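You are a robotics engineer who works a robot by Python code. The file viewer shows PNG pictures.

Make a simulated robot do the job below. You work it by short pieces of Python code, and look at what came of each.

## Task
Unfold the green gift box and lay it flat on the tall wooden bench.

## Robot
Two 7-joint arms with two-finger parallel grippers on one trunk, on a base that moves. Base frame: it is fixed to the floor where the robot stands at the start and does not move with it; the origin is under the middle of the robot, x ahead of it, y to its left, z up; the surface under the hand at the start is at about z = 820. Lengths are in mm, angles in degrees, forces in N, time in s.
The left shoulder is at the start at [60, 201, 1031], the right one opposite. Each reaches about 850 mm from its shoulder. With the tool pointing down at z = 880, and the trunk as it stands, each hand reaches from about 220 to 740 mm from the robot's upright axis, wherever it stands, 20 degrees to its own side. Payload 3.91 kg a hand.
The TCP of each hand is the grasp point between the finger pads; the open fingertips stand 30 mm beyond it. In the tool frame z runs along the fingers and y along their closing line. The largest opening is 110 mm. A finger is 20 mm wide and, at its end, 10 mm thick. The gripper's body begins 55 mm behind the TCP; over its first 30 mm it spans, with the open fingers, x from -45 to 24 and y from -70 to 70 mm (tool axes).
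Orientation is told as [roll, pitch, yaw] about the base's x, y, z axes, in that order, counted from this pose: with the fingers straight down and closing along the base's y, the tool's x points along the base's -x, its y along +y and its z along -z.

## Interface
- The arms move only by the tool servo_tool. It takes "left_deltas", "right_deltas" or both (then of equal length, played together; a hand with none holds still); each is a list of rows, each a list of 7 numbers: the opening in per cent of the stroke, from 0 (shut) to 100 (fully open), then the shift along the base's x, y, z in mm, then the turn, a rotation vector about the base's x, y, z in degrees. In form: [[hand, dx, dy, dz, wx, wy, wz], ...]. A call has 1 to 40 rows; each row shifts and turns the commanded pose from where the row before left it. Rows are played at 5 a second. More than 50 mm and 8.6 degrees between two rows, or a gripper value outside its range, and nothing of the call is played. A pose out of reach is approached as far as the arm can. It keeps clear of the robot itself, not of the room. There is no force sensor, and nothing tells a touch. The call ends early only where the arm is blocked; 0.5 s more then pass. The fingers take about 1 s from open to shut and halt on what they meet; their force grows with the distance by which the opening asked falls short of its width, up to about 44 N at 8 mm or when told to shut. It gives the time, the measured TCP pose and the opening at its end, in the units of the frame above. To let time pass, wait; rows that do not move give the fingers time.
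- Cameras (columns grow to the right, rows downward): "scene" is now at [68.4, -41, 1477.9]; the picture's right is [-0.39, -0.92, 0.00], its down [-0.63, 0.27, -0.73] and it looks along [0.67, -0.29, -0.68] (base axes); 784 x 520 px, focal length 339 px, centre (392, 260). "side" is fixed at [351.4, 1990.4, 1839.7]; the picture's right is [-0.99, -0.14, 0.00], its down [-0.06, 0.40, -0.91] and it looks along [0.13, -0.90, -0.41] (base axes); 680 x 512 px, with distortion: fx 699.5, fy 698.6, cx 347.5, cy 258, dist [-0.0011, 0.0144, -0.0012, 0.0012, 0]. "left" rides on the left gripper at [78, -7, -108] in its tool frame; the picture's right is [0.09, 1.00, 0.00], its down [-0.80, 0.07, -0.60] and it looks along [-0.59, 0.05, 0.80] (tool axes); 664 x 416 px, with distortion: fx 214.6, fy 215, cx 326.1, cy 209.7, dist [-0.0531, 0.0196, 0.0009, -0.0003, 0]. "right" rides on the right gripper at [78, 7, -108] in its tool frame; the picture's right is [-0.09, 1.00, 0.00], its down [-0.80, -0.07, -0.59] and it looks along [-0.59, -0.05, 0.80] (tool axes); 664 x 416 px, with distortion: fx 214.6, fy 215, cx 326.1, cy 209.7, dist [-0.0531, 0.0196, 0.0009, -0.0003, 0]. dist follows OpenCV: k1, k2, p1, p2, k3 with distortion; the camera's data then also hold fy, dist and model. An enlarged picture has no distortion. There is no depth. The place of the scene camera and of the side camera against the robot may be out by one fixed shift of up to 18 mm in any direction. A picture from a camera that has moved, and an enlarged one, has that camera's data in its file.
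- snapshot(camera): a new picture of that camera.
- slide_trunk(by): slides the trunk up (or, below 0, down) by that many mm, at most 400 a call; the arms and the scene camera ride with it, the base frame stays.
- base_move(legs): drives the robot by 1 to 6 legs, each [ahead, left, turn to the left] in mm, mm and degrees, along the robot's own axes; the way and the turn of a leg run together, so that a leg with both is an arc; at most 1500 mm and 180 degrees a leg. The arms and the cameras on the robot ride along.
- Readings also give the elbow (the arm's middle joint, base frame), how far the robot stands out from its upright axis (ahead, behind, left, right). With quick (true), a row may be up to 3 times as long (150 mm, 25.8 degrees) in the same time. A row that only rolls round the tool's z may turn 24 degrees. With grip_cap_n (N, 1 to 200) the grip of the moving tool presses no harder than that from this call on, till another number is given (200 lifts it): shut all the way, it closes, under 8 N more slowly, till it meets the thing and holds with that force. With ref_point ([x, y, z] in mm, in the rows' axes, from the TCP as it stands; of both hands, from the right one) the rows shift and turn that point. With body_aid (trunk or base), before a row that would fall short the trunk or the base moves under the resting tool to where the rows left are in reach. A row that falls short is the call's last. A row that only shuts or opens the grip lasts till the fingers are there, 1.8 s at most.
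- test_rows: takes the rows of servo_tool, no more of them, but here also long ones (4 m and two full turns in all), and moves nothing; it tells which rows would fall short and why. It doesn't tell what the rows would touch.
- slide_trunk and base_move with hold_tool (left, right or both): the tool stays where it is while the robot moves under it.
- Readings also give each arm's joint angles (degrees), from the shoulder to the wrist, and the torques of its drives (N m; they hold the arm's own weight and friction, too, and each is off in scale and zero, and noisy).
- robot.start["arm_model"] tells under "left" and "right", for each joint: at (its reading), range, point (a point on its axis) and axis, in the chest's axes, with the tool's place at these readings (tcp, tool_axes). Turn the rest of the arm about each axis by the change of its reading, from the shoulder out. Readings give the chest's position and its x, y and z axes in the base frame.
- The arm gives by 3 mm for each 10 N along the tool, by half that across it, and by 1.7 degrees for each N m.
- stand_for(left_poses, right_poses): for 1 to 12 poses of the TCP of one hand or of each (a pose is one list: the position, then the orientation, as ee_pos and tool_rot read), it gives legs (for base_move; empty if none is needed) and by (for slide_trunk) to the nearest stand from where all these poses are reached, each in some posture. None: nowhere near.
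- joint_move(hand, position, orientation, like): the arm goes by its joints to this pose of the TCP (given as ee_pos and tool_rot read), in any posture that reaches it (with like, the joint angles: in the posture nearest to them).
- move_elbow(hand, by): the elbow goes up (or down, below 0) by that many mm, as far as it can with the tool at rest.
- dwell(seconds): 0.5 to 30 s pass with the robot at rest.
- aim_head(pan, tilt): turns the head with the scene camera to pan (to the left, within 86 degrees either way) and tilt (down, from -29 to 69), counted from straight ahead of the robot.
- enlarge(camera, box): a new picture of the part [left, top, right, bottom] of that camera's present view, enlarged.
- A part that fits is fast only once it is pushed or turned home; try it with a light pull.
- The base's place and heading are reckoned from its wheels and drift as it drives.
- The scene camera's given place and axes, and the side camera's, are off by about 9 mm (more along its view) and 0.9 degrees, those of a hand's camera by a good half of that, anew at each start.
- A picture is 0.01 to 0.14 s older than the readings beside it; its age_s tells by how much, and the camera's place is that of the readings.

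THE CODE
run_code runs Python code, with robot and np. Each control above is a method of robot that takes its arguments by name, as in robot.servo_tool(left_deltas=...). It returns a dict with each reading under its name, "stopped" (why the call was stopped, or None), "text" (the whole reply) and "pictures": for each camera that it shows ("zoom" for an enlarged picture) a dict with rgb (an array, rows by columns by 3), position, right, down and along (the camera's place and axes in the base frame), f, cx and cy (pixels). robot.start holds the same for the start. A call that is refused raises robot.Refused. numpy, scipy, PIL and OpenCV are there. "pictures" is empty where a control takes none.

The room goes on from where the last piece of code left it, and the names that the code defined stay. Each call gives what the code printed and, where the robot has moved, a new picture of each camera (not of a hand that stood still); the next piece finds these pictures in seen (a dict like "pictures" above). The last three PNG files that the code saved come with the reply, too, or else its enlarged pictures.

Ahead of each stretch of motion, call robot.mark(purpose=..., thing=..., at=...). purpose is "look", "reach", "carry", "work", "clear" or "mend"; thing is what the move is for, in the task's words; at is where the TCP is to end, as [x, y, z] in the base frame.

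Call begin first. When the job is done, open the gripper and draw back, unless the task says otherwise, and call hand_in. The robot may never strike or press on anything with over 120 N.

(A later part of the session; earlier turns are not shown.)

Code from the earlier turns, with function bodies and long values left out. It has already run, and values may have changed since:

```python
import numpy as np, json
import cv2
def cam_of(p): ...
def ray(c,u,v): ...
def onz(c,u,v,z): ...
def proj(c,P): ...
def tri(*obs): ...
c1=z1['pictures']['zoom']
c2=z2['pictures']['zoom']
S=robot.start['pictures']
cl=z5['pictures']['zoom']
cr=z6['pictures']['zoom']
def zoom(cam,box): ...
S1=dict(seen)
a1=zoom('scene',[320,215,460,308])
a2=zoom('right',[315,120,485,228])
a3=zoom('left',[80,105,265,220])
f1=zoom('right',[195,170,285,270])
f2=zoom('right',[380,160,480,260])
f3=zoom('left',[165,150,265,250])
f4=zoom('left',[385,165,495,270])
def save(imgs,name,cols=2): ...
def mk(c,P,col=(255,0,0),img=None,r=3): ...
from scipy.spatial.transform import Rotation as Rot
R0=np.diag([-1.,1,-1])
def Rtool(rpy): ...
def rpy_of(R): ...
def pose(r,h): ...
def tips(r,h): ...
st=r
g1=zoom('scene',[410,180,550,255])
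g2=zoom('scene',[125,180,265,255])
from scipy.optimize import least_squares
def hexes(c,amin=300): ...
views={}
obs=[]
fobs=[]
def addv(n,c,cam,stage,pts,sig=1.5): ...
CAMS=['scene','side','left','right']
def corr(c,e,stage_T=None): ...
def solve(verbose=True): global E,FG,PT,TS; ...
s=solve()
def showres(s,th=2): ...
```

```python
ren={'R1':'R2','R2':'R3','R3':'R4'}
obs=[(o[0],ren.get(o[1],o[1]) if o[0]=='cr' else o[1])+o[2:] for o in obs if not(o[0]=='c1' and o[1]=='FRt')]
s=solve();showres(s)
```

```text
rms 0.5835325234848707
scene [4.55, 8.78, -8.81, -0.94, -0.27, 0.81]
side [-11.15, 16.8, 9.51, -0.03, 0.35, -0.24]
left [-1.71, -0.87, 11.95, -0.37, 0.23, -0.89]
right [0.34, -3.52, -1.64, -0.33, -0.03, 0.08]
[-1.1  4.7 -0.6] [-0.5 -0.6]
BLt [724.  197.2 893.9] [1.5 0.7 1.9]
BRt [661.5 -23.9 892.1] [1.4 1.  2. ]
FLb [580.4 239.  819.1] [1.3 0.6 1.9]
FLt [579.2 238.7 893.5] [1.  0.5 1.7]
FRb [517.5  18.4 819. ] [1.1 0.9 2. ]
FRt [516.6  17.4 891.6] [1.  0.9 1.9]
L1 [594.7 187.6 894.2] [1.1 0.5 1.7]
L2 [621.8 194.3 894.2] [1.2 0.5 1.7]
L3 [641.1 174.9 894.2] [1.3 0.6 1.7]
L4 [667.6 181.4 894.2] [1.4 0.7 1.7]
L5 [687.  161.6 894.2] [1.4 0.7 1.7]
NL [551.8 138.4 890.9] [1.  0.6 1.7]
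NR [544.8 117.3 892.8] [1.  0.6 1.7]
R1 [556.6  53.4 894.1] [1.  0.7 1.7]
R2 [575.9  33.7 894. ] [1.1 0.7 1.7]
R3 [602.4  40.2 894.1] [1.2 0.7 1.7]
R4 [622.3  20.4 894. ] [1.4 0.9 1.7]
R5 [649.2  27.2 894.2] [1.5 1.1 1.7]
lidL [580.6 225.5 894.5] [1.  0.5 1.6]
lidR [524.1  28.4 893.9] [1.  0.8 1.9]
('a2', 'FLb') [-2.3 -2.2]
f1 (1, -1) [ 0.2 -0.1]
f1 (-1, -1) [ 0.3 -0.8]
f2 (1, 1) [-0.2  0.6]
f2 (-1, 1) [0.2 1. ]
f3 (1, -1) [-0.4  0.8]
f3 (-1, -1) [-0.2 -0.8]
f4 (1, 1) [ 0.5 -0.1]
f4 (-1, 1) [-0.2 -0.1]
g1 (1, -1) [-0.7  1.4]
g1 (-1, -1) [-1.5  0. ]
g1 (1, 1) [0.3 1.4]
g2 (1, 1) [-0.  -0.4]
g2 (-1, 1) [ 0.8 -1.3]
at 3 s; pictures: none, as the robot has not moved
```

```python
from scipy.spatial.transform import Slerp
O=np.array([548.2,128.3,0.]);PSI=-15.8
RW=Rot.from_euler('z',PSI,degrees=True).as_matrix()
def B(p): return O+np.asarray(p,float)@RW.T          # work frame -> base
def Wp(p): return (np.asarray(p,float)-O)@RW          # base -> work frame
def rx(a): return Rot.from_euler('x',a,degrees=True).as_matrix()
def ry(a): return Rot.from_euler('y',a,degrees=True).as_matrix()
def rz(a): return Rot.from_euler('z',a,degrees=True).as_matrix()
def cc(c,cam):   # corrected camera, in the work frame
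    d=corr(c,E[cam]);d['position']=Wp(d['position'])
    for k in('right','down','along'): d[k]=RW.T@d[k]
    return d
def poseW(r,h):
    p,R=pose(r,h);return Wp(p),RW.T@R
cmd={h:list(poseW(st,h))+[100.] for h in('left','right')}
def ang(Ra,Rb): return np.degrees(Rot.from_matrix(Rb@Ra.T).magnitude())
def seg(a,b,n,ease='both',via=None):
    # n poses from a (excluded) to b; via: control points of a Bezier curve
    t=np.arange(1,n+1)/n
    if ease=='both': s=0.5*t+0.5*(3*t*t-2*t**3)
    elif ease=='in': s=0.6*t+0.4*t*t
    elif ease=='out': s=1-(0.6*(1-t)+0.4*(1-t)**2)
    else: s=t
    sl=Slerp([0,1],Rot.from_matrix([a[1],b[1]]))
    cp=[np.array(a[0],float)]+[np.array(v,float) for v in(via or [])]+[np.array(b[0],float)]
    def bez(s):
        q=cp
        while len(q)>1: q=[(1-s)*q[i]+s*q[i+1] for i in range(len(q)-1)]
        return q[0]
    return [[bez(x),sl(min(1,max(0,x))).as_matrix(),a[2]+(b[2]-a[2])*x] for x in s]
def rows_of(h,path):
    out=[];p,R,g=cmd[h]
    for q,Q,gg in path:
        out.append([float(np.clip(gg,0,100))]+(RW@(q-p)).tolist()+(RW@Rot.from_matrix(Q@R.T).as_rotvec(degrees=True)).tolist());p,R=q,Q
    return out
def pad(L,R):
    if L and R:
        n=max(len(L),len(R));L=L+[L[-1]]*(n-len(L));R=R+[R[-1]]*(n-len(R))
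    return L,R
def args(L,R):
    L,R=pad(L,R);k={}
    if L:k['left_deltas']=rows_of('left',L)
    if R:k['right_deltas']=rows_of('right',R)
    return k
def test(L=None,R=None):
    k=args(L,R)
    for n,v in k.items():
        v=np.array(v);print(n,len(v),'max step',np.linalg.norm(v[:,1:4],axis=1).max().round(1),np.linalg.norm(v[:,4:],axis=1).max().round(1))
    print(robot.test_rows(**k)['text'])
hist=[]
def report(r):
    print('t',r['time'],'stopped',r['stopped'])
    for h in('left','right'):
        p,R=poseW(r,h)
        print(h,'W',p,'meas-cmd',p-cmd[h][0],'rot',Rot.from_matrix(R@cmd[h][1].T).as_rotvec(degrees=True),'grip',r[h+'_grip_width'],'\n   q',r[h+'_joint angles'],'tau',r[h+'_joint torques'],'elbow',Wp(r[h+'_elbow']))
def go(L=None,R=None,**kw):
    global last
    r=robot.servo_tool(**args(L,R),**kw)
    if L: cmd['left']=list(L[-1])
    if R: cmd['right']=list(R[-1])
    last=r;hist.append(r);report(r)
    extra=[l for l in r['text'].split('\n') if not any(l.startswith(k) for k in('time','left_','right_','trunk','robot x','stands','chest','head'))]
    if extra: print(extra)
    return r
def at(pt,R,tp,g): return [np.array(pt,float)-R@np.array(tp,float),R,g]   # pose that puts tool point tp at pt
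def mark(purpose,thing,p): robot.mark(purpose=purpose,thing=thing,at=[round(float(x)) for x in B(p)])
RL=rx(-27)@rz(-90)@R0
RR=rz(6)@rx(-14)@ry(-35)@R0
print(RL.round(2),RR.round(2),sep='\n')
Lpre=at([75,116,894+22],RL,[-1,0,30],100)
Rpre=at([-22,-5.2,893],RR,[-10,55,30],100)
print(cmd,Lpre[0],Rpre[0])
pL=seg(cmd['left'],Lpre,15,via=[[60,170,1060]]);pR=seg(cmd['right'],Rpre,15)
test(pL,pR)
```

```text
[[-0.   1.   0. ]
 [ 0.9  0.  -0.5]
 [-0.5 -0.  -0.9]]
[[-0.8 -0.1  0.6]
 [-0.2  1.  -0.1]
 [-0.6 -0.2 -0.8]]
{'left': [array([ -48.7,  256.6, 1128.9]), array([[-1.,  0., -0.],
       [ 0.,  1.,  0.],
       [ 0.,  0., -1.]]), 100.0], 'right': [array([ -52.7, -112.7, 1120.7]), array([[-1.,  0., -0.],
       [ 0.,  1.,  0.],
       [ 0.,  0., -1.]]), 100.0]} [ 75.  130.5 942.3] [-42.2 -56.4 924.6]
left_deltas 15 max step 21.7 7.7
right_deltas 15 max step 17.0 3.2
every row is in reach
at 3 s; pictures: scene, side
```

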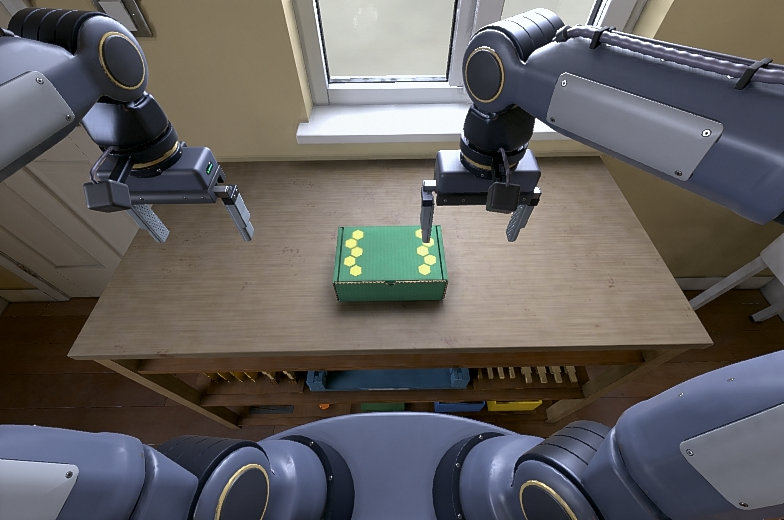

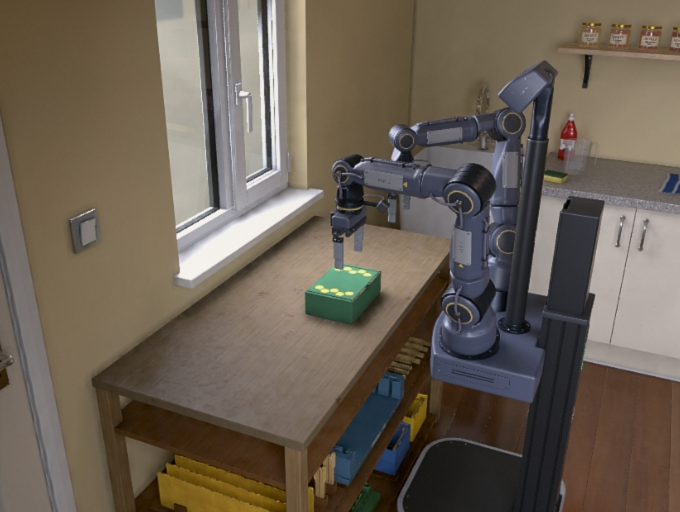

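```python
mark('reach','green gift box: rim and thumb notch',Rpre[0])
r=go(pL,pR)
```

```text
t 7.4 stopped None
left W [ 73.2 130.9 941.8] meas-cmd [-1.8  0.4 -0.5] rot [ 0.1  0.1 -0.2] grip 110.2 
   q [10.4, 32.3, 16.1, 96.2, -2.0, 52.0, -85.4] tau [-4.51, -13.92, 3.57, -4.43, 0.35, -0.06, -0.03] elbow [-172.8  328.9 1287.6]
right W [-42.8 -57.6 923.4] meas-cmd [-0.7 -1.2 -1.2] rot [ 0.2  0.2 -0.2] grip 110.2 
   q [-42.0, 30.0, 2.3, 132.8, -85.1, 45.5, 104.6] tau [-2.17, -8.23, 0.77, -3.32, -0.44, 0.37, -0.02] elbow [-226.5 -195.8 1346.4]
["left joints allow a turn about the tool's z of: [130.0, -300.0]", "right joints allow a turn about the tool's z of: [70.0, -270.0]"]
at 7 s; pictures: scene, right, left, side
```

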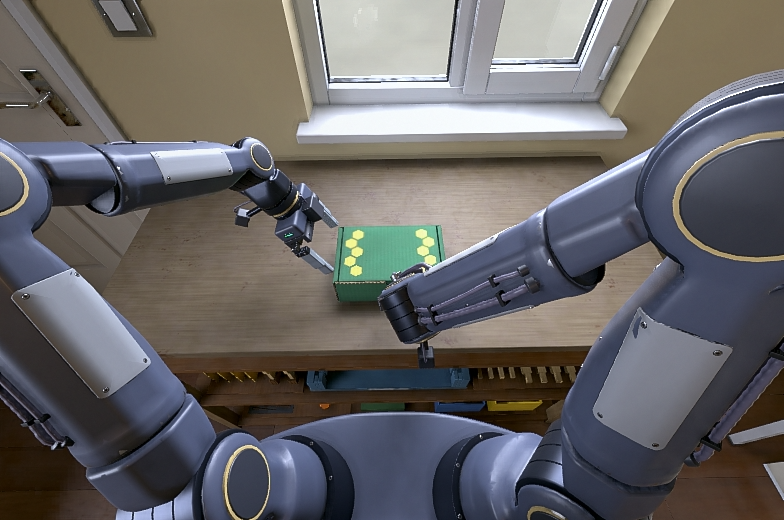

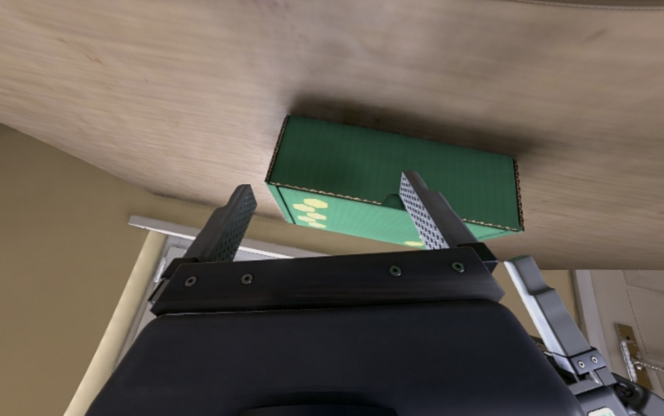

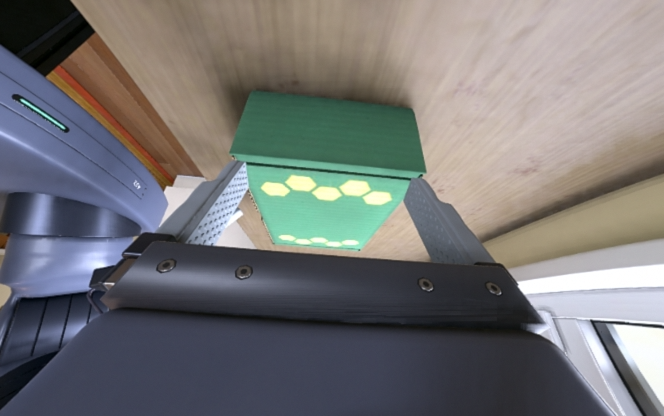

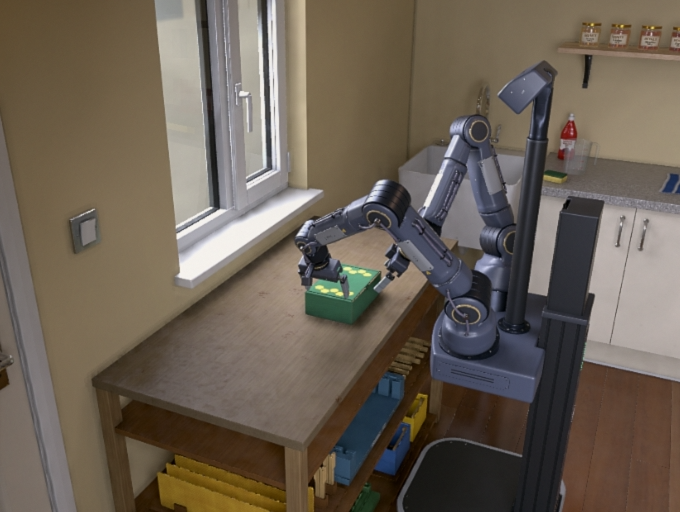

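```python
b1=zoom('right',[255,105,415,235]);b2=zoom('right',[385,140,535,245]);b3=zoom('left',[220,80,440,255]);b4=zoom('side',[295,245,415,335])
PW={k:Wp(v) for k,v in PT.items()}
for k in PW: print(k,PW[k])
Pall=np.array(list(PW.values()))
save([mk(cc(b1,'right'),Pall),mk(cc(b2,'right'),Pall),mk(cc(b3,'left'),Pall),mk(cc(b4,'side'),Pall)],'f.png')
```

```text
BLt [150.4 114.1 893.9]
BRt [ 150.5 -115.6  892.1]
FLb [  0.8 115.3 819.1]
FLt [ -0.2 114.6 893.5]
FRb [   0.4 -114.1  819. ]
FRt [  -0.2 -115.3  891.6]
L1 [ 28.6  69.8 894.2]
L2 [ 52.9  83.6 894.2]
L3 [ 76.7  70.1 894.2]
L4 [100.5  83.6 894.2]
L5 [124.5  69.9 894.2]
NL [  0.7  10.7 890.9]
NR [ -0.3 -11.5 892.8]
R1 [ 28.5 -69.8 894.1]
R2 [ 52.4 -83.5 894. ]
R3 [ 76.2 -70.  894.1]
R4 [100.7 -83.6 894. ]
R5 [124.7 -69.8 894.2]
lidL [  4.7 102.4 894.5]
lidR [   4.  -102.7  893.9]
at 7 s; pictures: f.png
```

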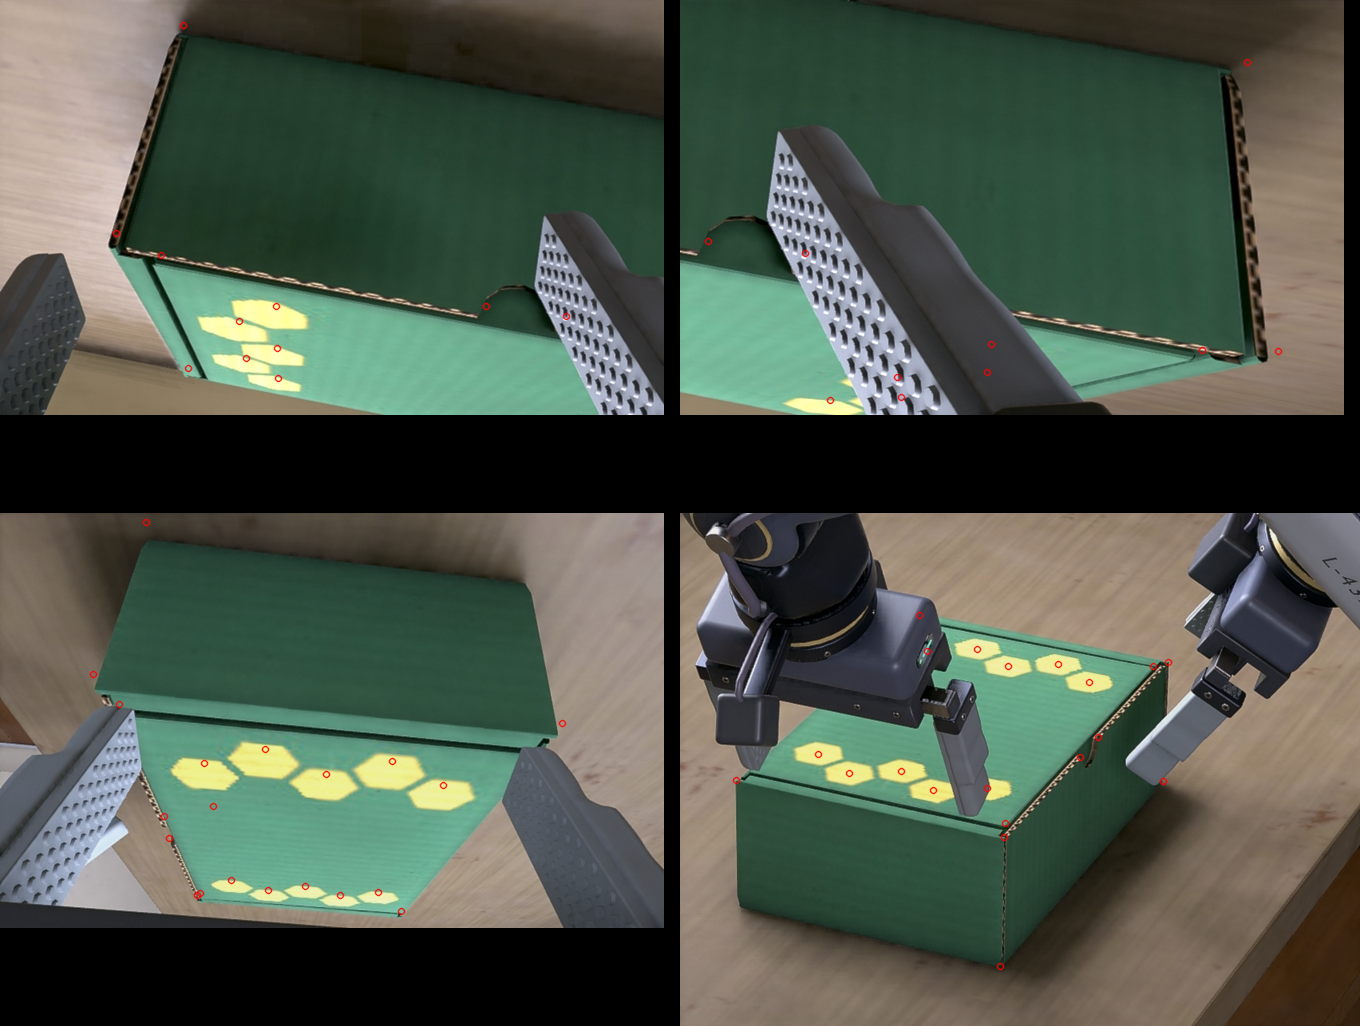

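```python
print(hexes(b3,100))
addv('b1',b1,'right',1,dict(FRt=(109,246),FRb=(178,34),NR=(478,318),lidR=(153,264),BRt=(184,377),R1=(270,315)),2)
addv('b2',b2,'right',1,dict(FLt=(587,361),FLb=(556,72),NR=(17,253),lidL=(511,358)),2)
addv('b3',b3,'left',1,dict(FLt=(96,177),BLt=(557,222),FLb=(142,29),L1=(204,260.5),L2=(264,247.5),L3=(324,270),L4=(389,259),L5=(441,282),R1=(231,373),R2=(268,382),R3=(304,378),R4=(339,388),R5=(377,385)),2)
import inspect
def solve(verbose=True):
    global E,PT,TS,FG,DV
    names=sorted({o[1] for o in obs})
    P0=[PT[n] if n in PT else tri(*[(views[o[0]][0],o[2],o[3]) for o in obs if o[1]==n])[0] for n in names]
    grp={n:(cam,tuple(np.round(c['position'],1))) for n,(c,cam,stg) in views.items()}
    G=sorted({g for g in grp.values() if g[0]!='side'})
    n0=29+6*len(G)
    def unpack(x):
        return {c:x[6*i:6*i+6] for i,c in enumerate(CAMS)},x[24:27],x[27:29],dict(zip(G,x[29:n0].reshape(-1,6))),dict(zip(names,x[n0:].reshape(-1,3)))
    def res(x):
        E,T,F,D,P=unpack(x)
        cc_={n:corr(c,E[cam]+D.get(grp[n],0),T if stg==0 else None) for n,(c,cam,stg) in views.items()}
        out=[]
        for n,k,u,v,s in obs: out+=list((proj(cc_[n],P[k])[0]-(u,v))/s)
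        for n,h,rd,sx,sy,u,v,s in fobs:
            p,R=pose(rd,h);q=p+R@np.array([sx*(10+F[0]),sy*rd[h+'_grip_width']/2,30+F[1]])
            out+=list((proj(cc_[n],q)[0]-(u,v))/s)
        for c,(a,b) in dict(scene=(10,.7),side=(14,.8),left=(4,.4),right=(4,.4)).items():
            out+=list(E[c][:3]/a)+list(E[c][3:]/b)
        for g in G: out+=list(D[g]/np.array([.6,.6,.6,.08,.08,.08]))
        out+=list(T/np.array([5,5,.5]))+list(F/0.7)
        out+=[(P['FLb'][2]-P['FRb'][2])/.5]
        hz=[P[k][2] for k in P if k[0] in 'LR' and k[1].isdigit()]
        out+=list((np.array(hz)-np.mean(hz))/.5)
        return np.array(out)
    s=least_squares(res,np.r_[np.ravel([E[c] for c in CAMS]),TS,FG,np.zeros(6*len(G)),np.ravel(P0)],loss='soft_l1',max_nfev=30)
    E,TS,FG,DV,PT=unpack(s.x)
    sd=np.sqrt(np.diag(np.linalg.inv(s.jac.T@s.jac)))
    if verbose:
        print('rms',np.sqrt(np.mean(s.fun**2)))
        for c in CAMS: print(c,np.round(E[c],2).tolist())
        print(TS,FG)
        for g in G: print(g[0],np.round(DV[g],2).tolist())
        for i,n in enumerate(names): print(n,Wp(PT[n]),sd[n0+3*i:n0+3+3*i])
    return s
s=solve();showres(s)
```

```text
[(np.float64(263.4), np.float64(247.2), 1820), (np.float64(389.4), np.float64(258.3), 1867), (np.float64(203.3), np.float64(260.6), 1518), (np.float64(324.0), np.float64(270.9), 1546), (np.float64(441.2), np.float64(281.4), 1503), (np.float64(231.5), np.float64(372.9), 308), (np.float64(305.0), np.float64(378.5), 288), (np.float64(268.5), np.float64(381.9), 258), (np.float64(381.6), np.float64(382.7), 157), (np.float64(338.7), np.float64(387.0), 220)]
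rms 0.5371857570020276
scene [2.32, 9.27, -10.46, -0.81, -0.06, 0.88]
side [-16.84, 14.11, 16.78, -0.01, 0.54, -0.29]
left [-1.21, -0.13, 9.7, -0.32, -0.07, -0.89]
right [0.9, -2.22, -3.19, -0.23, -0.02, 0.15]
[ 0.1  5.9 -0.6] [-0.5 -2.3]
left [-0.08, 0.07, -0.04, -0.02, -0.02, 0.0]
left [0.28, 0.37, 0.59, -0.01, 0.03, -0.05]
left [-0.22, -0.51, -0.35, 0.02, -0.01, 0.02]
right [0.08, 0.09, -0.01, -0.02, -0.0, -0.0]
right [0.36, -0.13, -0.18, 0.02, 0.02, 0.03]
right [-0.46, -0.0, 0.13, -0.0, -0.02, -0.02]
scene [-0.01, 0.11, -0.06, -0.04, -0.01, 0.01]
scene [0.02, -0.09, 0.03, 0.03, 0.01, -0.0]
BLt [149.1 113.  897.7] [0.9 0.7 1.4]
BRt [ 148.3 -115.7  896.8] [1.  0.8 1.5]
FLb [ -0.4 113.9 824.1] [0.8 0.6 1.4]
FLt [ -0.9 113.7 897.4] [0.6 0.5 1.4]
FRb [  -1.  -113.9  823.9] [0.8 0.7 1.4]
FRt [  -1.7 -115.1  896.5] [0.7 0.7 1.4]
L1 [ 27.6  68.9 898.3] [0.6 0.5 1.3]
L2 [ 51.7  82.6 898.3] [0.7 0.5 1.4]
L3 [ 75.5  69.2 898.3] [0.8 0.6 1.4]
L4 [ 99.2  82.6 898.4] [0.8 0.6 1.4]
L5 [123.2  68.9 898.4] [0.8 0.7 1.4]
NL [ -0.2  10.3 894.7] [0.7 0.6 1.6]
NR [ -1.3 -12.  897.1] [0.7 0.5 1.4]
R1 [ 27.1 -69.9 898.4] [0.7 0.5 1.3]
R2 [ 50.8 -83.5 898.3] [0.7 0.6 1.4]
R3 [ 74.5 -70.1 898.4] [0.8 0.6 1.4]
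R4 [ 98.8 -83.6 898.3] [0.9 0.7 1.4]
R5 [122.6 -70.1 898.4] [1.  0.9 1.4]
lidL [  4.1 101.6 897.9] [0.7 0.5 1.4]
lidR [   2.6 -102.8  898.2] [0.7 0.6 1.4]
('a1', 'FRb') [-3.6 -0.1]
('b3', 'FLb') [ 3.5 -3.7]
f1 (1, -1) [ 0.  -0.1]
f1 (-1, -1) [ 0.2 -0.7]
f2 (1, 1) [-0.9 -0. ]
f2 (-1, 1) [-0.2  0.6]
f3 (1, -1) [0.5 0.9]
f3 (-1, -1) [ 0.8 -0.9]
f4 (1, 1) [-0.1  0. ]
f4 (-1, 1) [-0.5  0.2]
g1 (1, -1) [-0.7  0.5]
g1 (-1, -1) [-1.8 -0.8]
g1 (1, 1) [1.4 0.9]
g2 (1, 1) [-1.   0.4]
g2 (-1, 1) [-0.3 -0.6]
at 7 s; pictures: none, as the robot has not moved
```

```python
Lhold=at([75.5,113.3,893.5],RL,[-1,0,30],100)
Rn=at([-4,-4.6,895],RR,[-10,55,30],100)
mark('reach','green gift box: rim and thumb notch',Rn[0])
r=go(seg(cmd['left'],Lhold,5,'out'),seg(cmd['right'],Rn,5,'out'))
b1=zoom('right',[360,160,450,230]);b3=zoom('left',[215,130,440,260]);b4=zoom('side',[295,245,415,335]);b5=zoom('scene',[305,215,425,310])
save([b1,b3,b4,b5],'f.png')
```

```text
t 8.7 stopped None
left W [ 74.1 129.  921. ] meas-cmd [-1.4  1.2  1.2] rot [ 0.1  0.1 -0.2] grip 110.2 
   q [10.7, 34.7, 15.7, 97.1, -2.6, 48.8, -85.9] tau [-4.03, -13.97, 3.32, -3.78, 0.3, -0.14, -0.04] elbow [-163.6  330.7 1277.2]
right W [-26.7 -57.3 927.4] meas-cmd [-2.5 -1.5  0.8] rot [ 0.2  0.2 -0.2] grip 110.2 
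   q [-40.4, 30.5, 1.6, 130.3, -85.0, 44.6, 101.5] tau [-2.54, -8.01, 0.86, -3.93, -0.33, 0.35, -0.03] elbow [-223.2 -198.  1342.2]
["left joints allow a turn about the tool's z of: [130.0, -300.0]", "right joints allow a turn about the tool's z of: [70.0, -270.0]"]
at 9 s; pictures: scene, right, left, side, f.png
```

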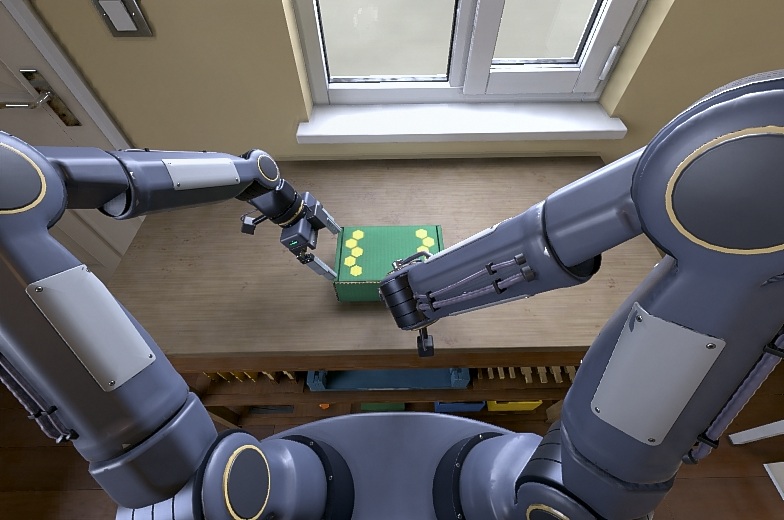

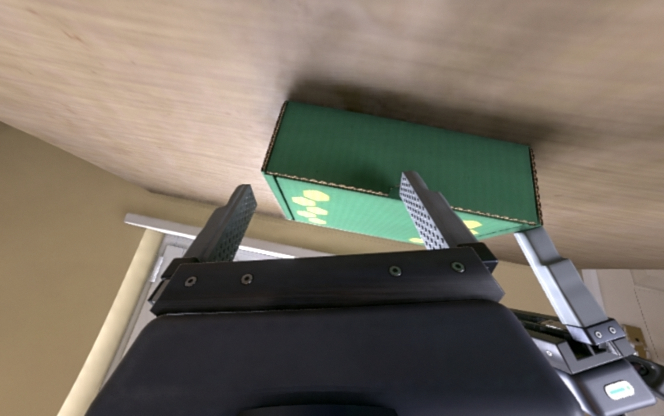

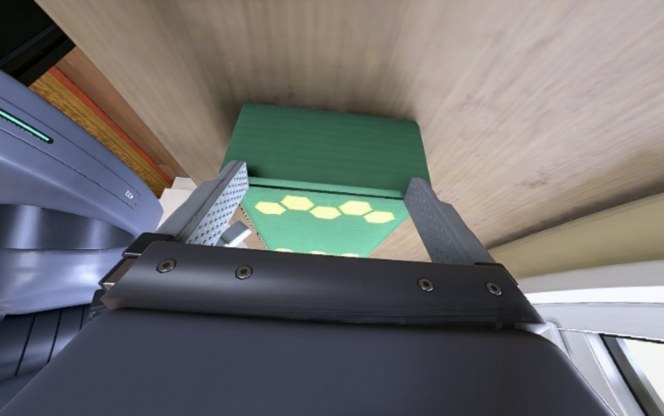

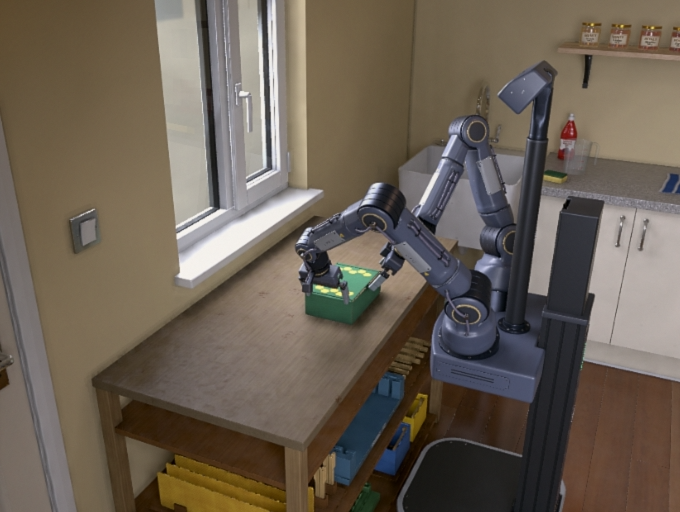

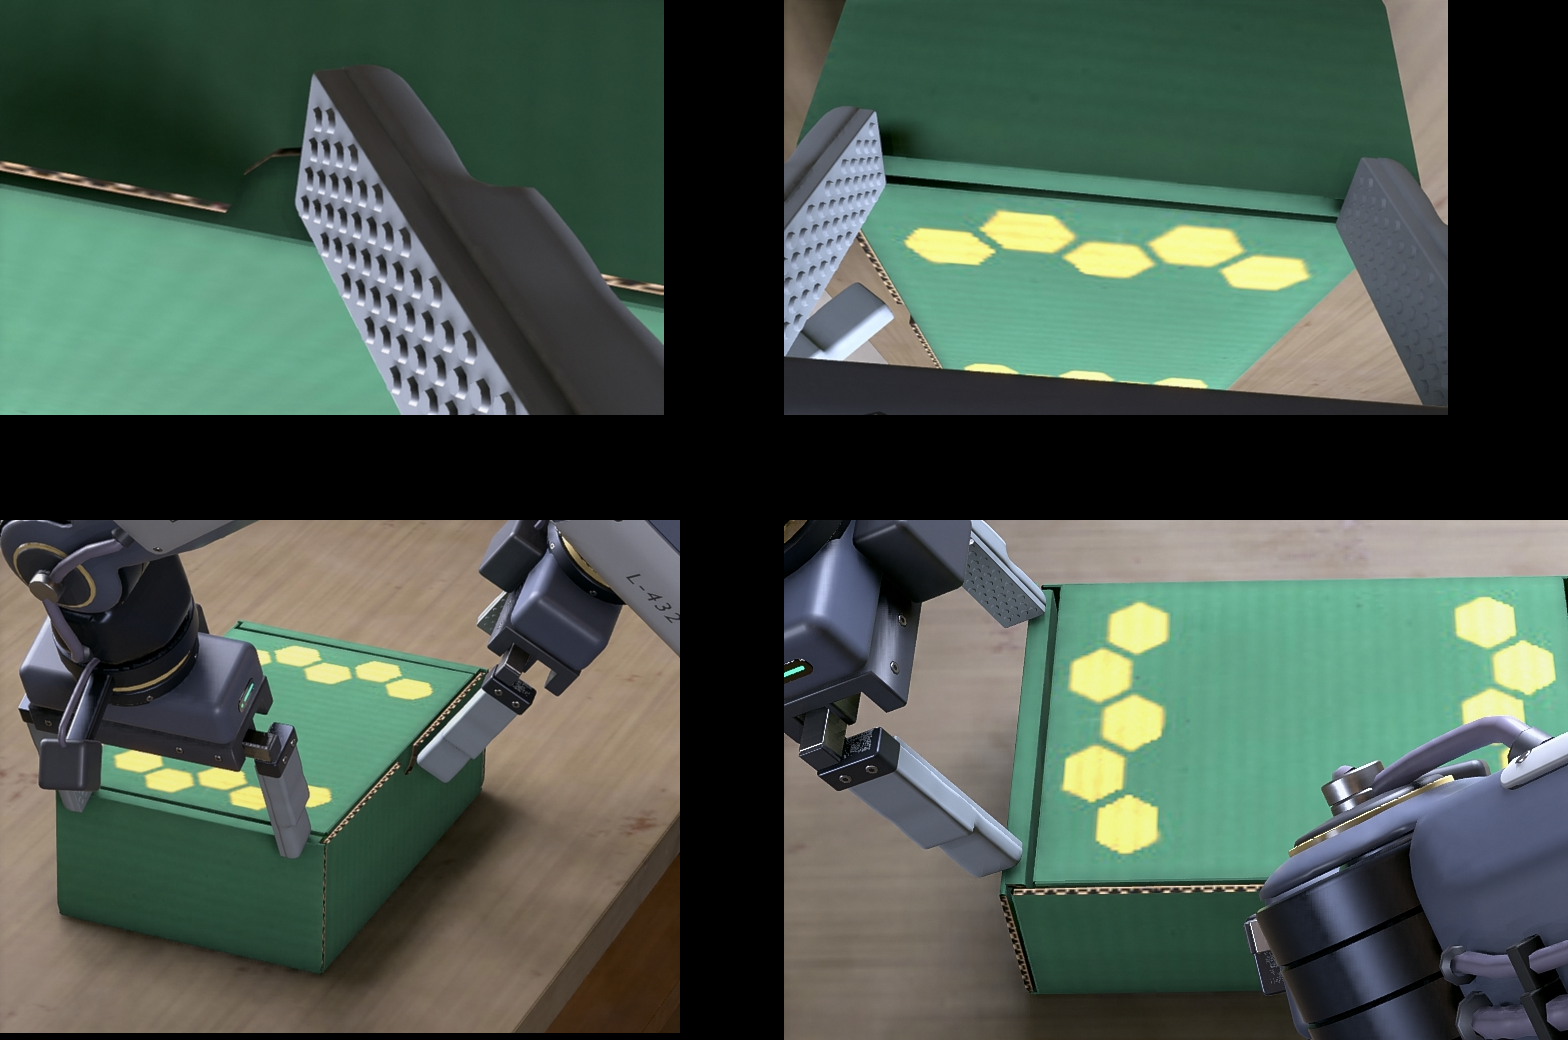

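```python
PW={k:Wp(v) for k,v in PT.items()}
def relpose(c,cam,rd,pts):
    # shift of the hand (work frame) that best explains the picture
    d=cc(c,cam)
    def f(x):
        e=dict(d);e['position']=d['position']+x[:3]
        M=Rot.from_rotvec(np.radians(x[3:])).as_matrix()
        for k in('right','down','along'): e[k]=M@d[k]
        return np.r_[np.ravel([(proj(e,PW[k] if isinstance(k,str) else k)[0]-uv)/1.5 for k,uv in pts]),x[3:]/0.08]
    s=least_squares(f,np.zeros(6));return s.x,np.sqrt(np.mean(s.fun**2))
print(hexes(b3))
x,e=relpose(b3,'left',last,[('L1',(165,246)),('L2',(242,231)),('L3',(324,259)),('L4',(412,245)),('L5',(481,272))]);print(x,e)
p,R=poseW(last,'left');print('left contact pt',p+x[:3]+R@[-1,0,30],'visual inner corner',p+x[:3]+R@[-9.5,-55,27.7])
b6=zoom('right',[255,90,405,230]);b7=zoom('right',[440,130,560,240])
save([mk(cc(b6,'right'),list(PW.values())),mk(cc(b7,'right'),list(PW.values())),mk(cc(b1,'right'),list(PW.values())),mk(cc(b3,'left'),list(PW.values()))],'f.png')
p,R=poseW(last,'right');print('right pad corner',p+R@[-10,55,30],p+R@[-9.5,55,27.7])
# arm model
AM=robot.start['arm_model']
def fk(h,q):
    m=AM[h];Rm=np.eye(3);t=np.zeros(3);pts=[];ax=[]
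    for i in range(7):
        a=np.array(m['axis'][i]);a/=np.linalg.norm(a);p=np.array(m['point'][i])
        pts.append(Rm@p+t);ax.append(Rm@a)
        Q=Rot.from_rotvec(a*np.radians(q[i]-m['at'][i])).as_matrix()
        t=Rm@(p-Q@p)+t;Rm=Rm@Q
    return Rm@np.array(m['tcp'])+t,Rm@np.array(m['tool_axes']).T,np.array(pts),np.array(ax)
def jac(h,q):
    p,R,pts,ax=fk(h,q);return np.cross(ax,(p-pts)/1000).T   # 3x7 in chest axes
print(np.round(jac('left',last['left_joint angles']),2).tolist());print(np.round(jac('right',last['right_joint angles']),2).tolist())
```

```text
[(np.float64(243.5), np.float64(231.7), 2791), (np.float64(412.4), np.float64(245.8), 2853), (np.float64(164.2), np.float64(246.1), 2298), (np.float64(325.1), np.float64(259.2), 2336), (np.float64(481.2), np.float64(272.4), 2271)]
[ 1.2 -0.4  1.7  0.  -0.  -0. ] 0.3973380565582815
left contact pt [ 75.1 114.1 896.4] visual inner corner [ 20.1 107.8 902.4]
right pad corner [ -6.4  -6.1 896. ] [ -8.2  -5.9 897.5]
[[0.03, -0.12, -0.01, -0.41, -0.01, -0.2, 0.0], [0.4, -0.16, -0.37, -0.1, -0.14, 0.01, 0.0], [-0.15, -0.38, 0.2, -0.21, 0.07, -0.01, -0.0]]
[[0.1, -0.11, -0.14, -0.33, -0.11, 0.05, 0.0], [-0.31, 0.02, 0.34, -0.22, -0.06, -0.18, -0.0], [-0.11, -0.33, 0.05, -0.23, -0.07, 0.07, 0.0]]
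at 9 s; pictures: f.png
```

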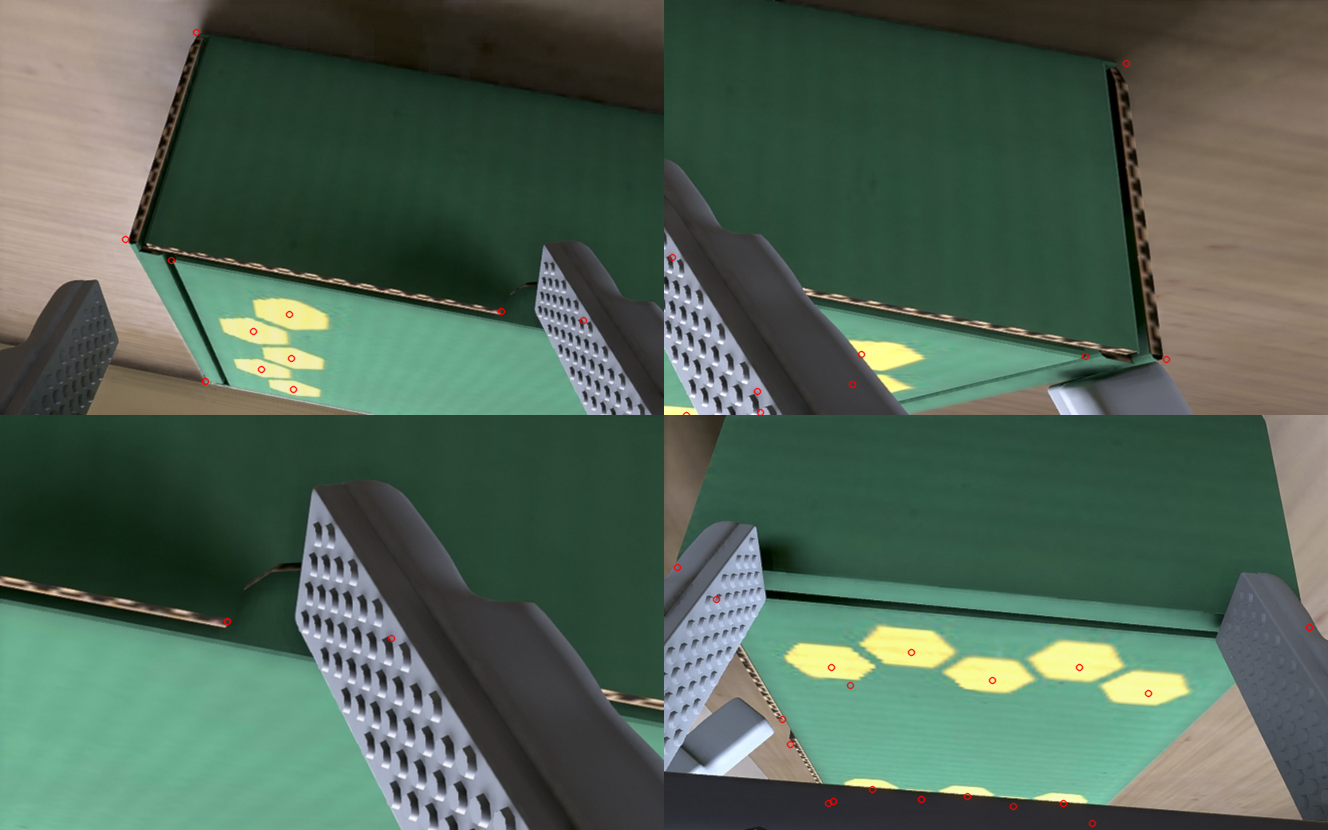

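```python
Lhold=at([75.5,113.0,889.5],RL,[-1,0,30],100)
Rn1=at([-1.5,-4.3,892.8],RR,[-10,55,30],100)
Rn2=at([8,-4.3,892.8],RR,[-10,55,30],100)
mark('work','green gift box: lid',Rn2[0])
r=go(seg(cmd['left'],Lhold,2,'out'),seg(cmd['right'],Rn1,1,None)+seg(Rn1,Rn2,3,'out'))
b1=zoom('right',[360,160,450,230]);b3=zoom('left',[215,130,440,260]);b4=zoom('side',[335,255,405,315]);b5=zoom('scene',[305,215,425,310])
save([mk(cc(b1,'right'),list(PW.values())),mk(cc(b3,'left'),list(PW.values())),b4,mk(cc(b5,'scene'),list(PW.values()))],'f.png')
```

```text
t 9.8 stopped None
left W [ 74.3 129.1 920.6] meas-cmd [-1.2  1.6  4.8] rot [-0.4 -0.1  0. ] grip 110.2 
   q [11.1, 34.9, 15.9, 97.0, -2.3, 48.7, -86.2] tau [-2.56, -9.55, 1.31, -2.12, -0.57, -0.39, -0.14] elbow [-161.3  331.4 1280. ]
right W [-15.9 -58.  926.3] meas-cmd [-3.7 -2.5  1.9] rot [ 0.2  0.3 -0. ] grip 110.2 
   q [-39.1, 31.3, 1.0, 128.6, -85.4, 43.6, 99.7] tau [-2.06, -9.2, 0.51, -5.15, -0.57, 0.56, 0.03] elbow [-216.9 -195.2 1339.7]
["left joints allow a turn about the tool's z of: [130.0, -300.0]", "right joints allow a turn about the tool's z of: [70.0, -270.0]"]
at 10 s; pictures: scene, right, side, f.png
```

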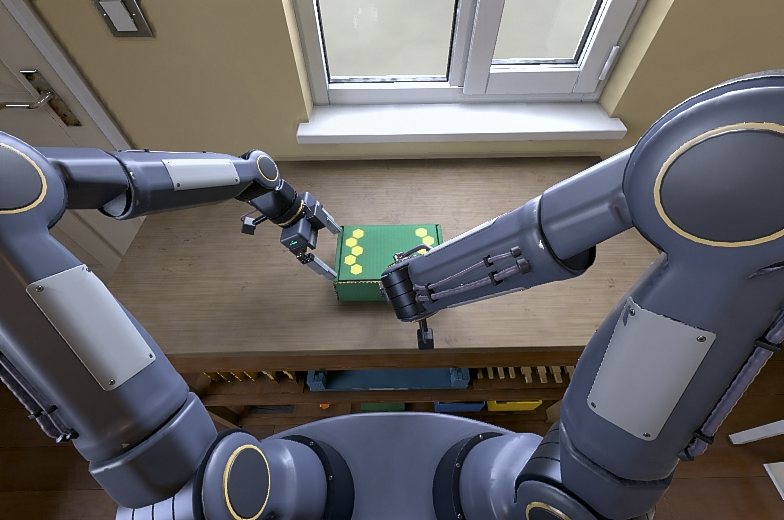

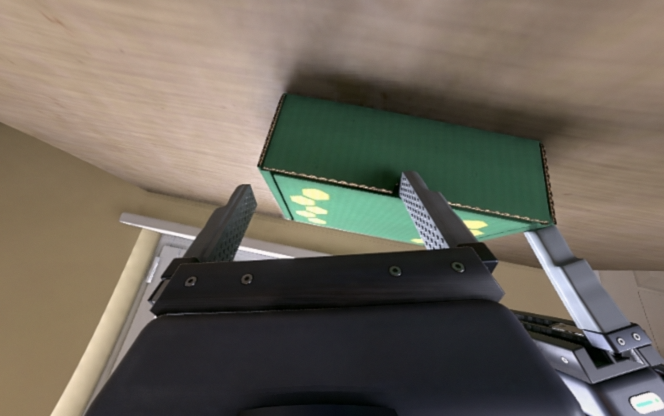

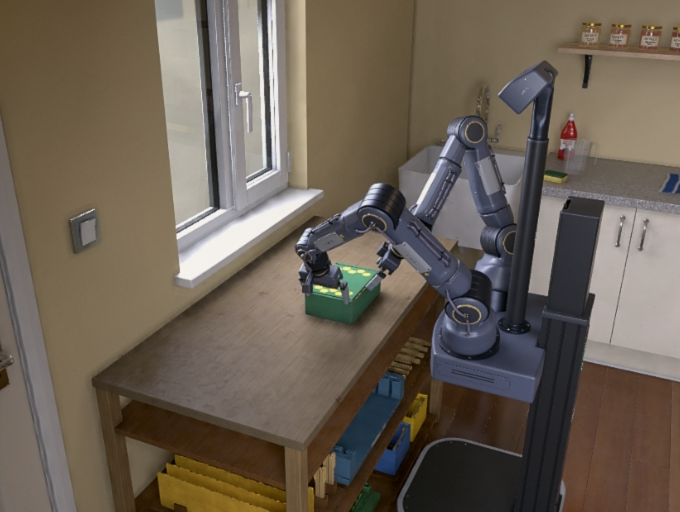

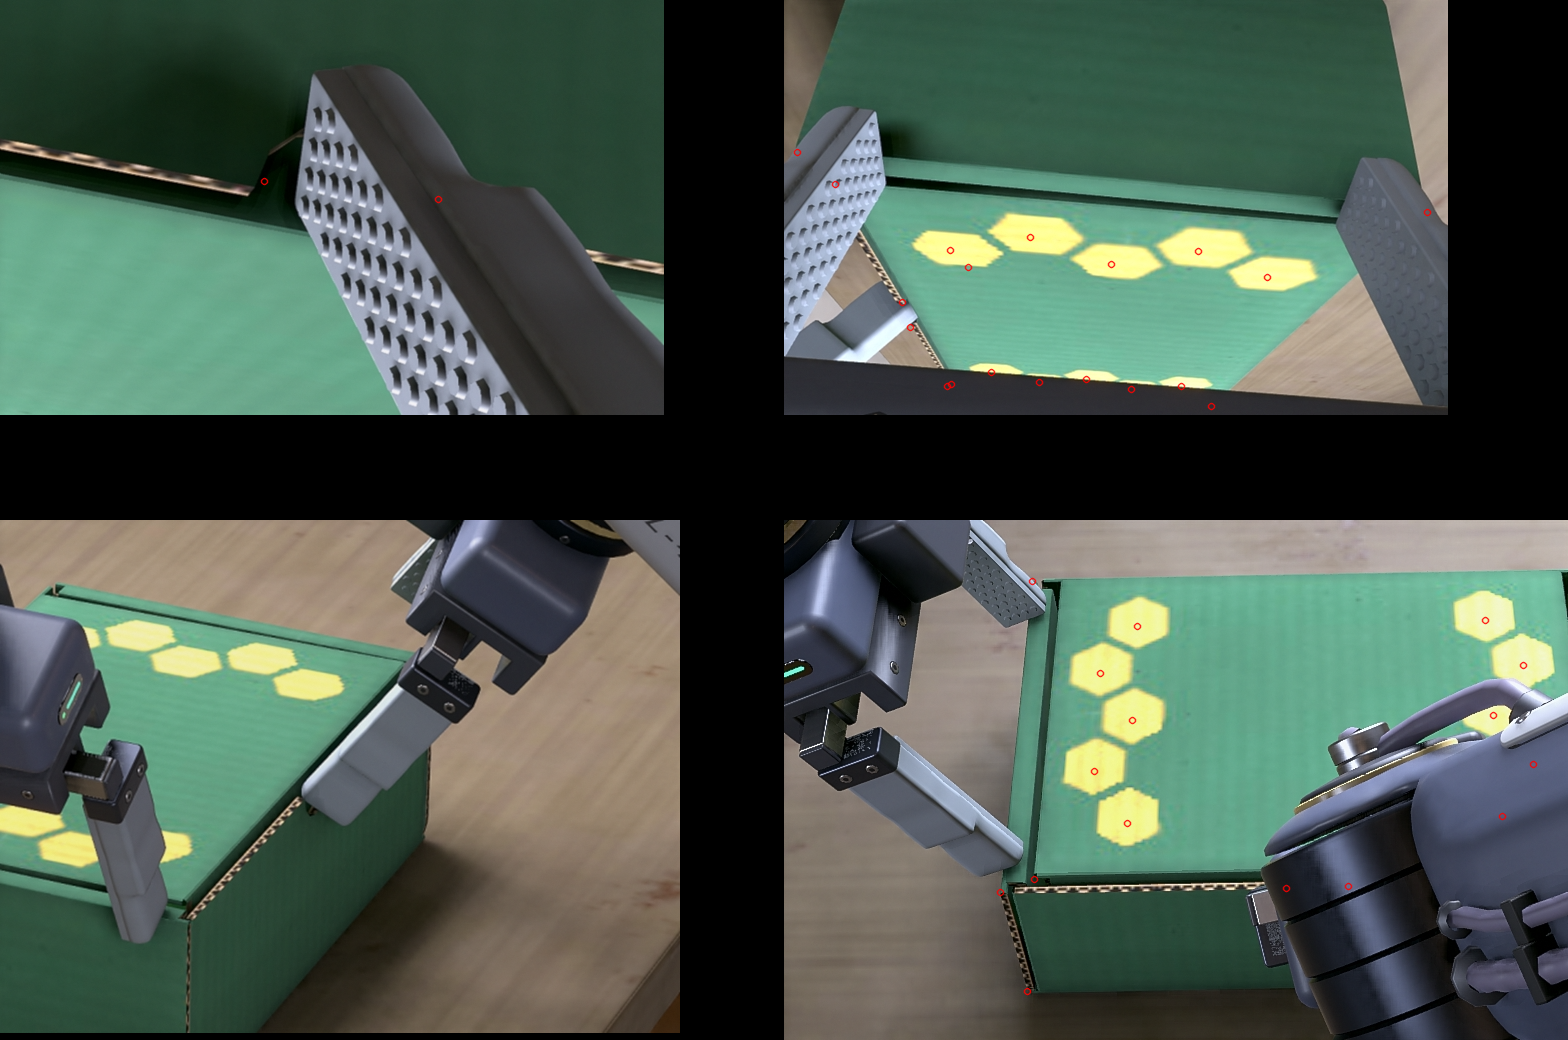

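```python
HU,HZ=148.,896.8
def lidpose(phi,rad,co=1.0,v=-4.3):
    a=np.radians(phi-1.6)
    return at([HU-rad*np.cos(a),v,HZ+rad*np.sin(a)],ry(co*phi)@RR,[-10,55,30],100)
path=[lidpose(p,r_) for p,r_ in [(0.7,139.2),(2,138.8),(4,138.8),(6.5,138.8),(9.3,138.8),(12,138.8)]]
mark('work','green gift box: lid',path[-1][0])
r=go(None,path)
def look(sb=[300,170,480,320],db=[285,225,425,335]):
    global ks,kd,kl,kr
    ks=zoom('scene',sb);kd=zoom('side',db)
    save([ks,kd],'f.png')
look()
```

```text
t 11.4 stopped None
left W [ 74.3 129.1 920.6] meas-cmd [-1.2  1.6  4.8] rot [-0.4 -0.1  0. ] grip 110.2 
   q [11.1, 34.8, 15.9, 97.1, -2.3, 48.7, -86.2] tau [-3.2, -9.64, 1.3, -2.6, -0.59, -0.21, -0.11] elbow [-161.3  331.4 1280. ]
right W [ -3.8 -57.9 957. ] meas-cmd [-2.1 -2.4  0.1] rot [ 0.1 -0.1  0. ] grip 110.2 
   q [-31.8, 27.1, 6.8, 118.4, -59.0, 48.2, 67.8] tau [-2.44, -9.04, 1.55, -5.23, -0.27, 0.19, -0.03] elbow [-224.5 -229.4 1339.4]
["right joints allow a turn about the tool's z of: [210.0, -250.0]"]
at 11 s; pictures: scene, right, side, f.png
```

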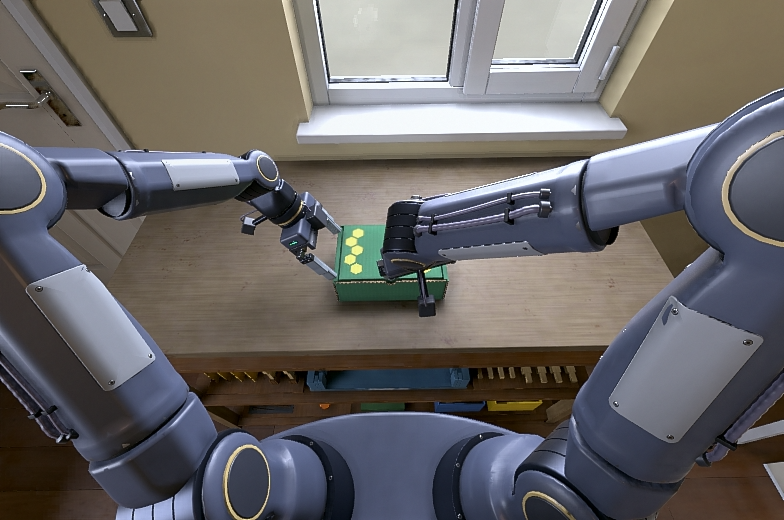

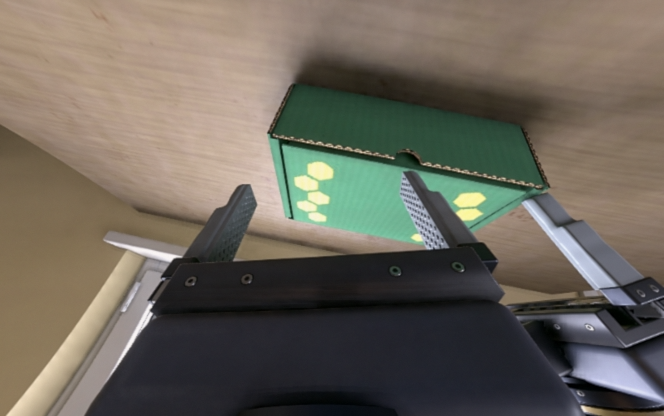

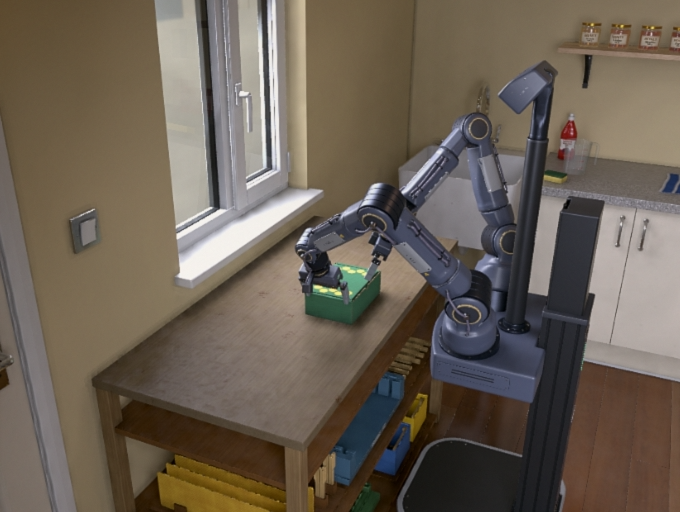

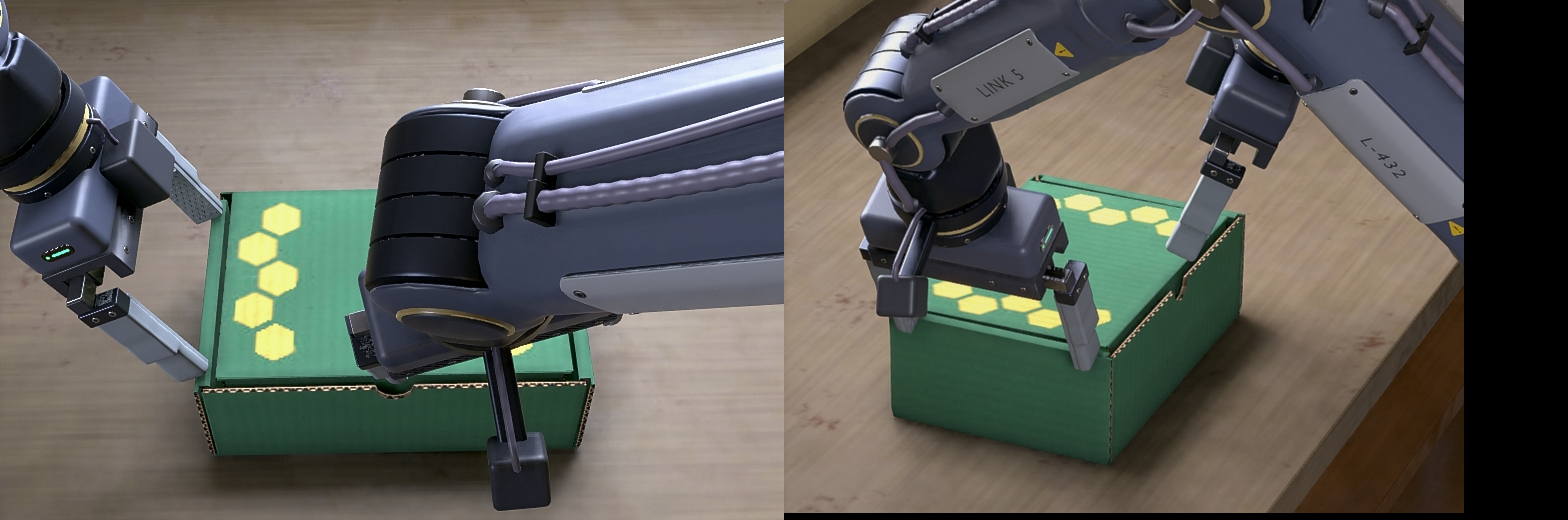

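```python
b1=zoom('right',[255,75,420,235]);b2=zoom('right',[380,115,560,245]);b3=zoom('left',[215,130,440,260]);b4=zoom('side',[335,255,405,315])
P_=list(PW.values())
save([mk(cc(b1,'right'),P_),mk(cc(b2,'right'),P_),mk(cc(b3,'left'),P_),mk(cc(b4,'side'),P_)],'f.png')
print(hexes(b3),hexes(ks),hexes(b1,100),sep='\n')
```

```text
[(np.float64(256.9), np.float64(235.3), 2770), (np.float64(425.6), np.float64(248.1), 2807), (np.float64(176.5), np.float64(249.8), 2272), (np.float64(337.5), np.float64(261.7), 2302), (np.float64(493.5), np.float64(273.7), 2226)]
[(np.float64(280.7), np.float64(218.8), 924), (np.float64(257.4), np.float64(248.4), 977), (np.float64(277.4), np.float64(277.6), 1027), (np.float64(253.3), np.float64(309.5), 1043), (np.float64(274.3), np.float64(341.9), 1108)]
[(np.float64(286.2), np.float64(251.7), 2361), (np.float64(250.9), np.float64(283.2), 1731), (np.float64(282.0), np.float64(320.4), 1351), (np.float64(650.7), np.float64(326.8), 867), (np.float64(253.2), np.float64(341.1), 958), (np.float64(653.3), np.float64(361.8), 556), (np.float64(284.2), np.float64(369.5), 589), (np.float64(260.8), np.float64(364.4), 105)]
at 11 s; pictures: f.png
```

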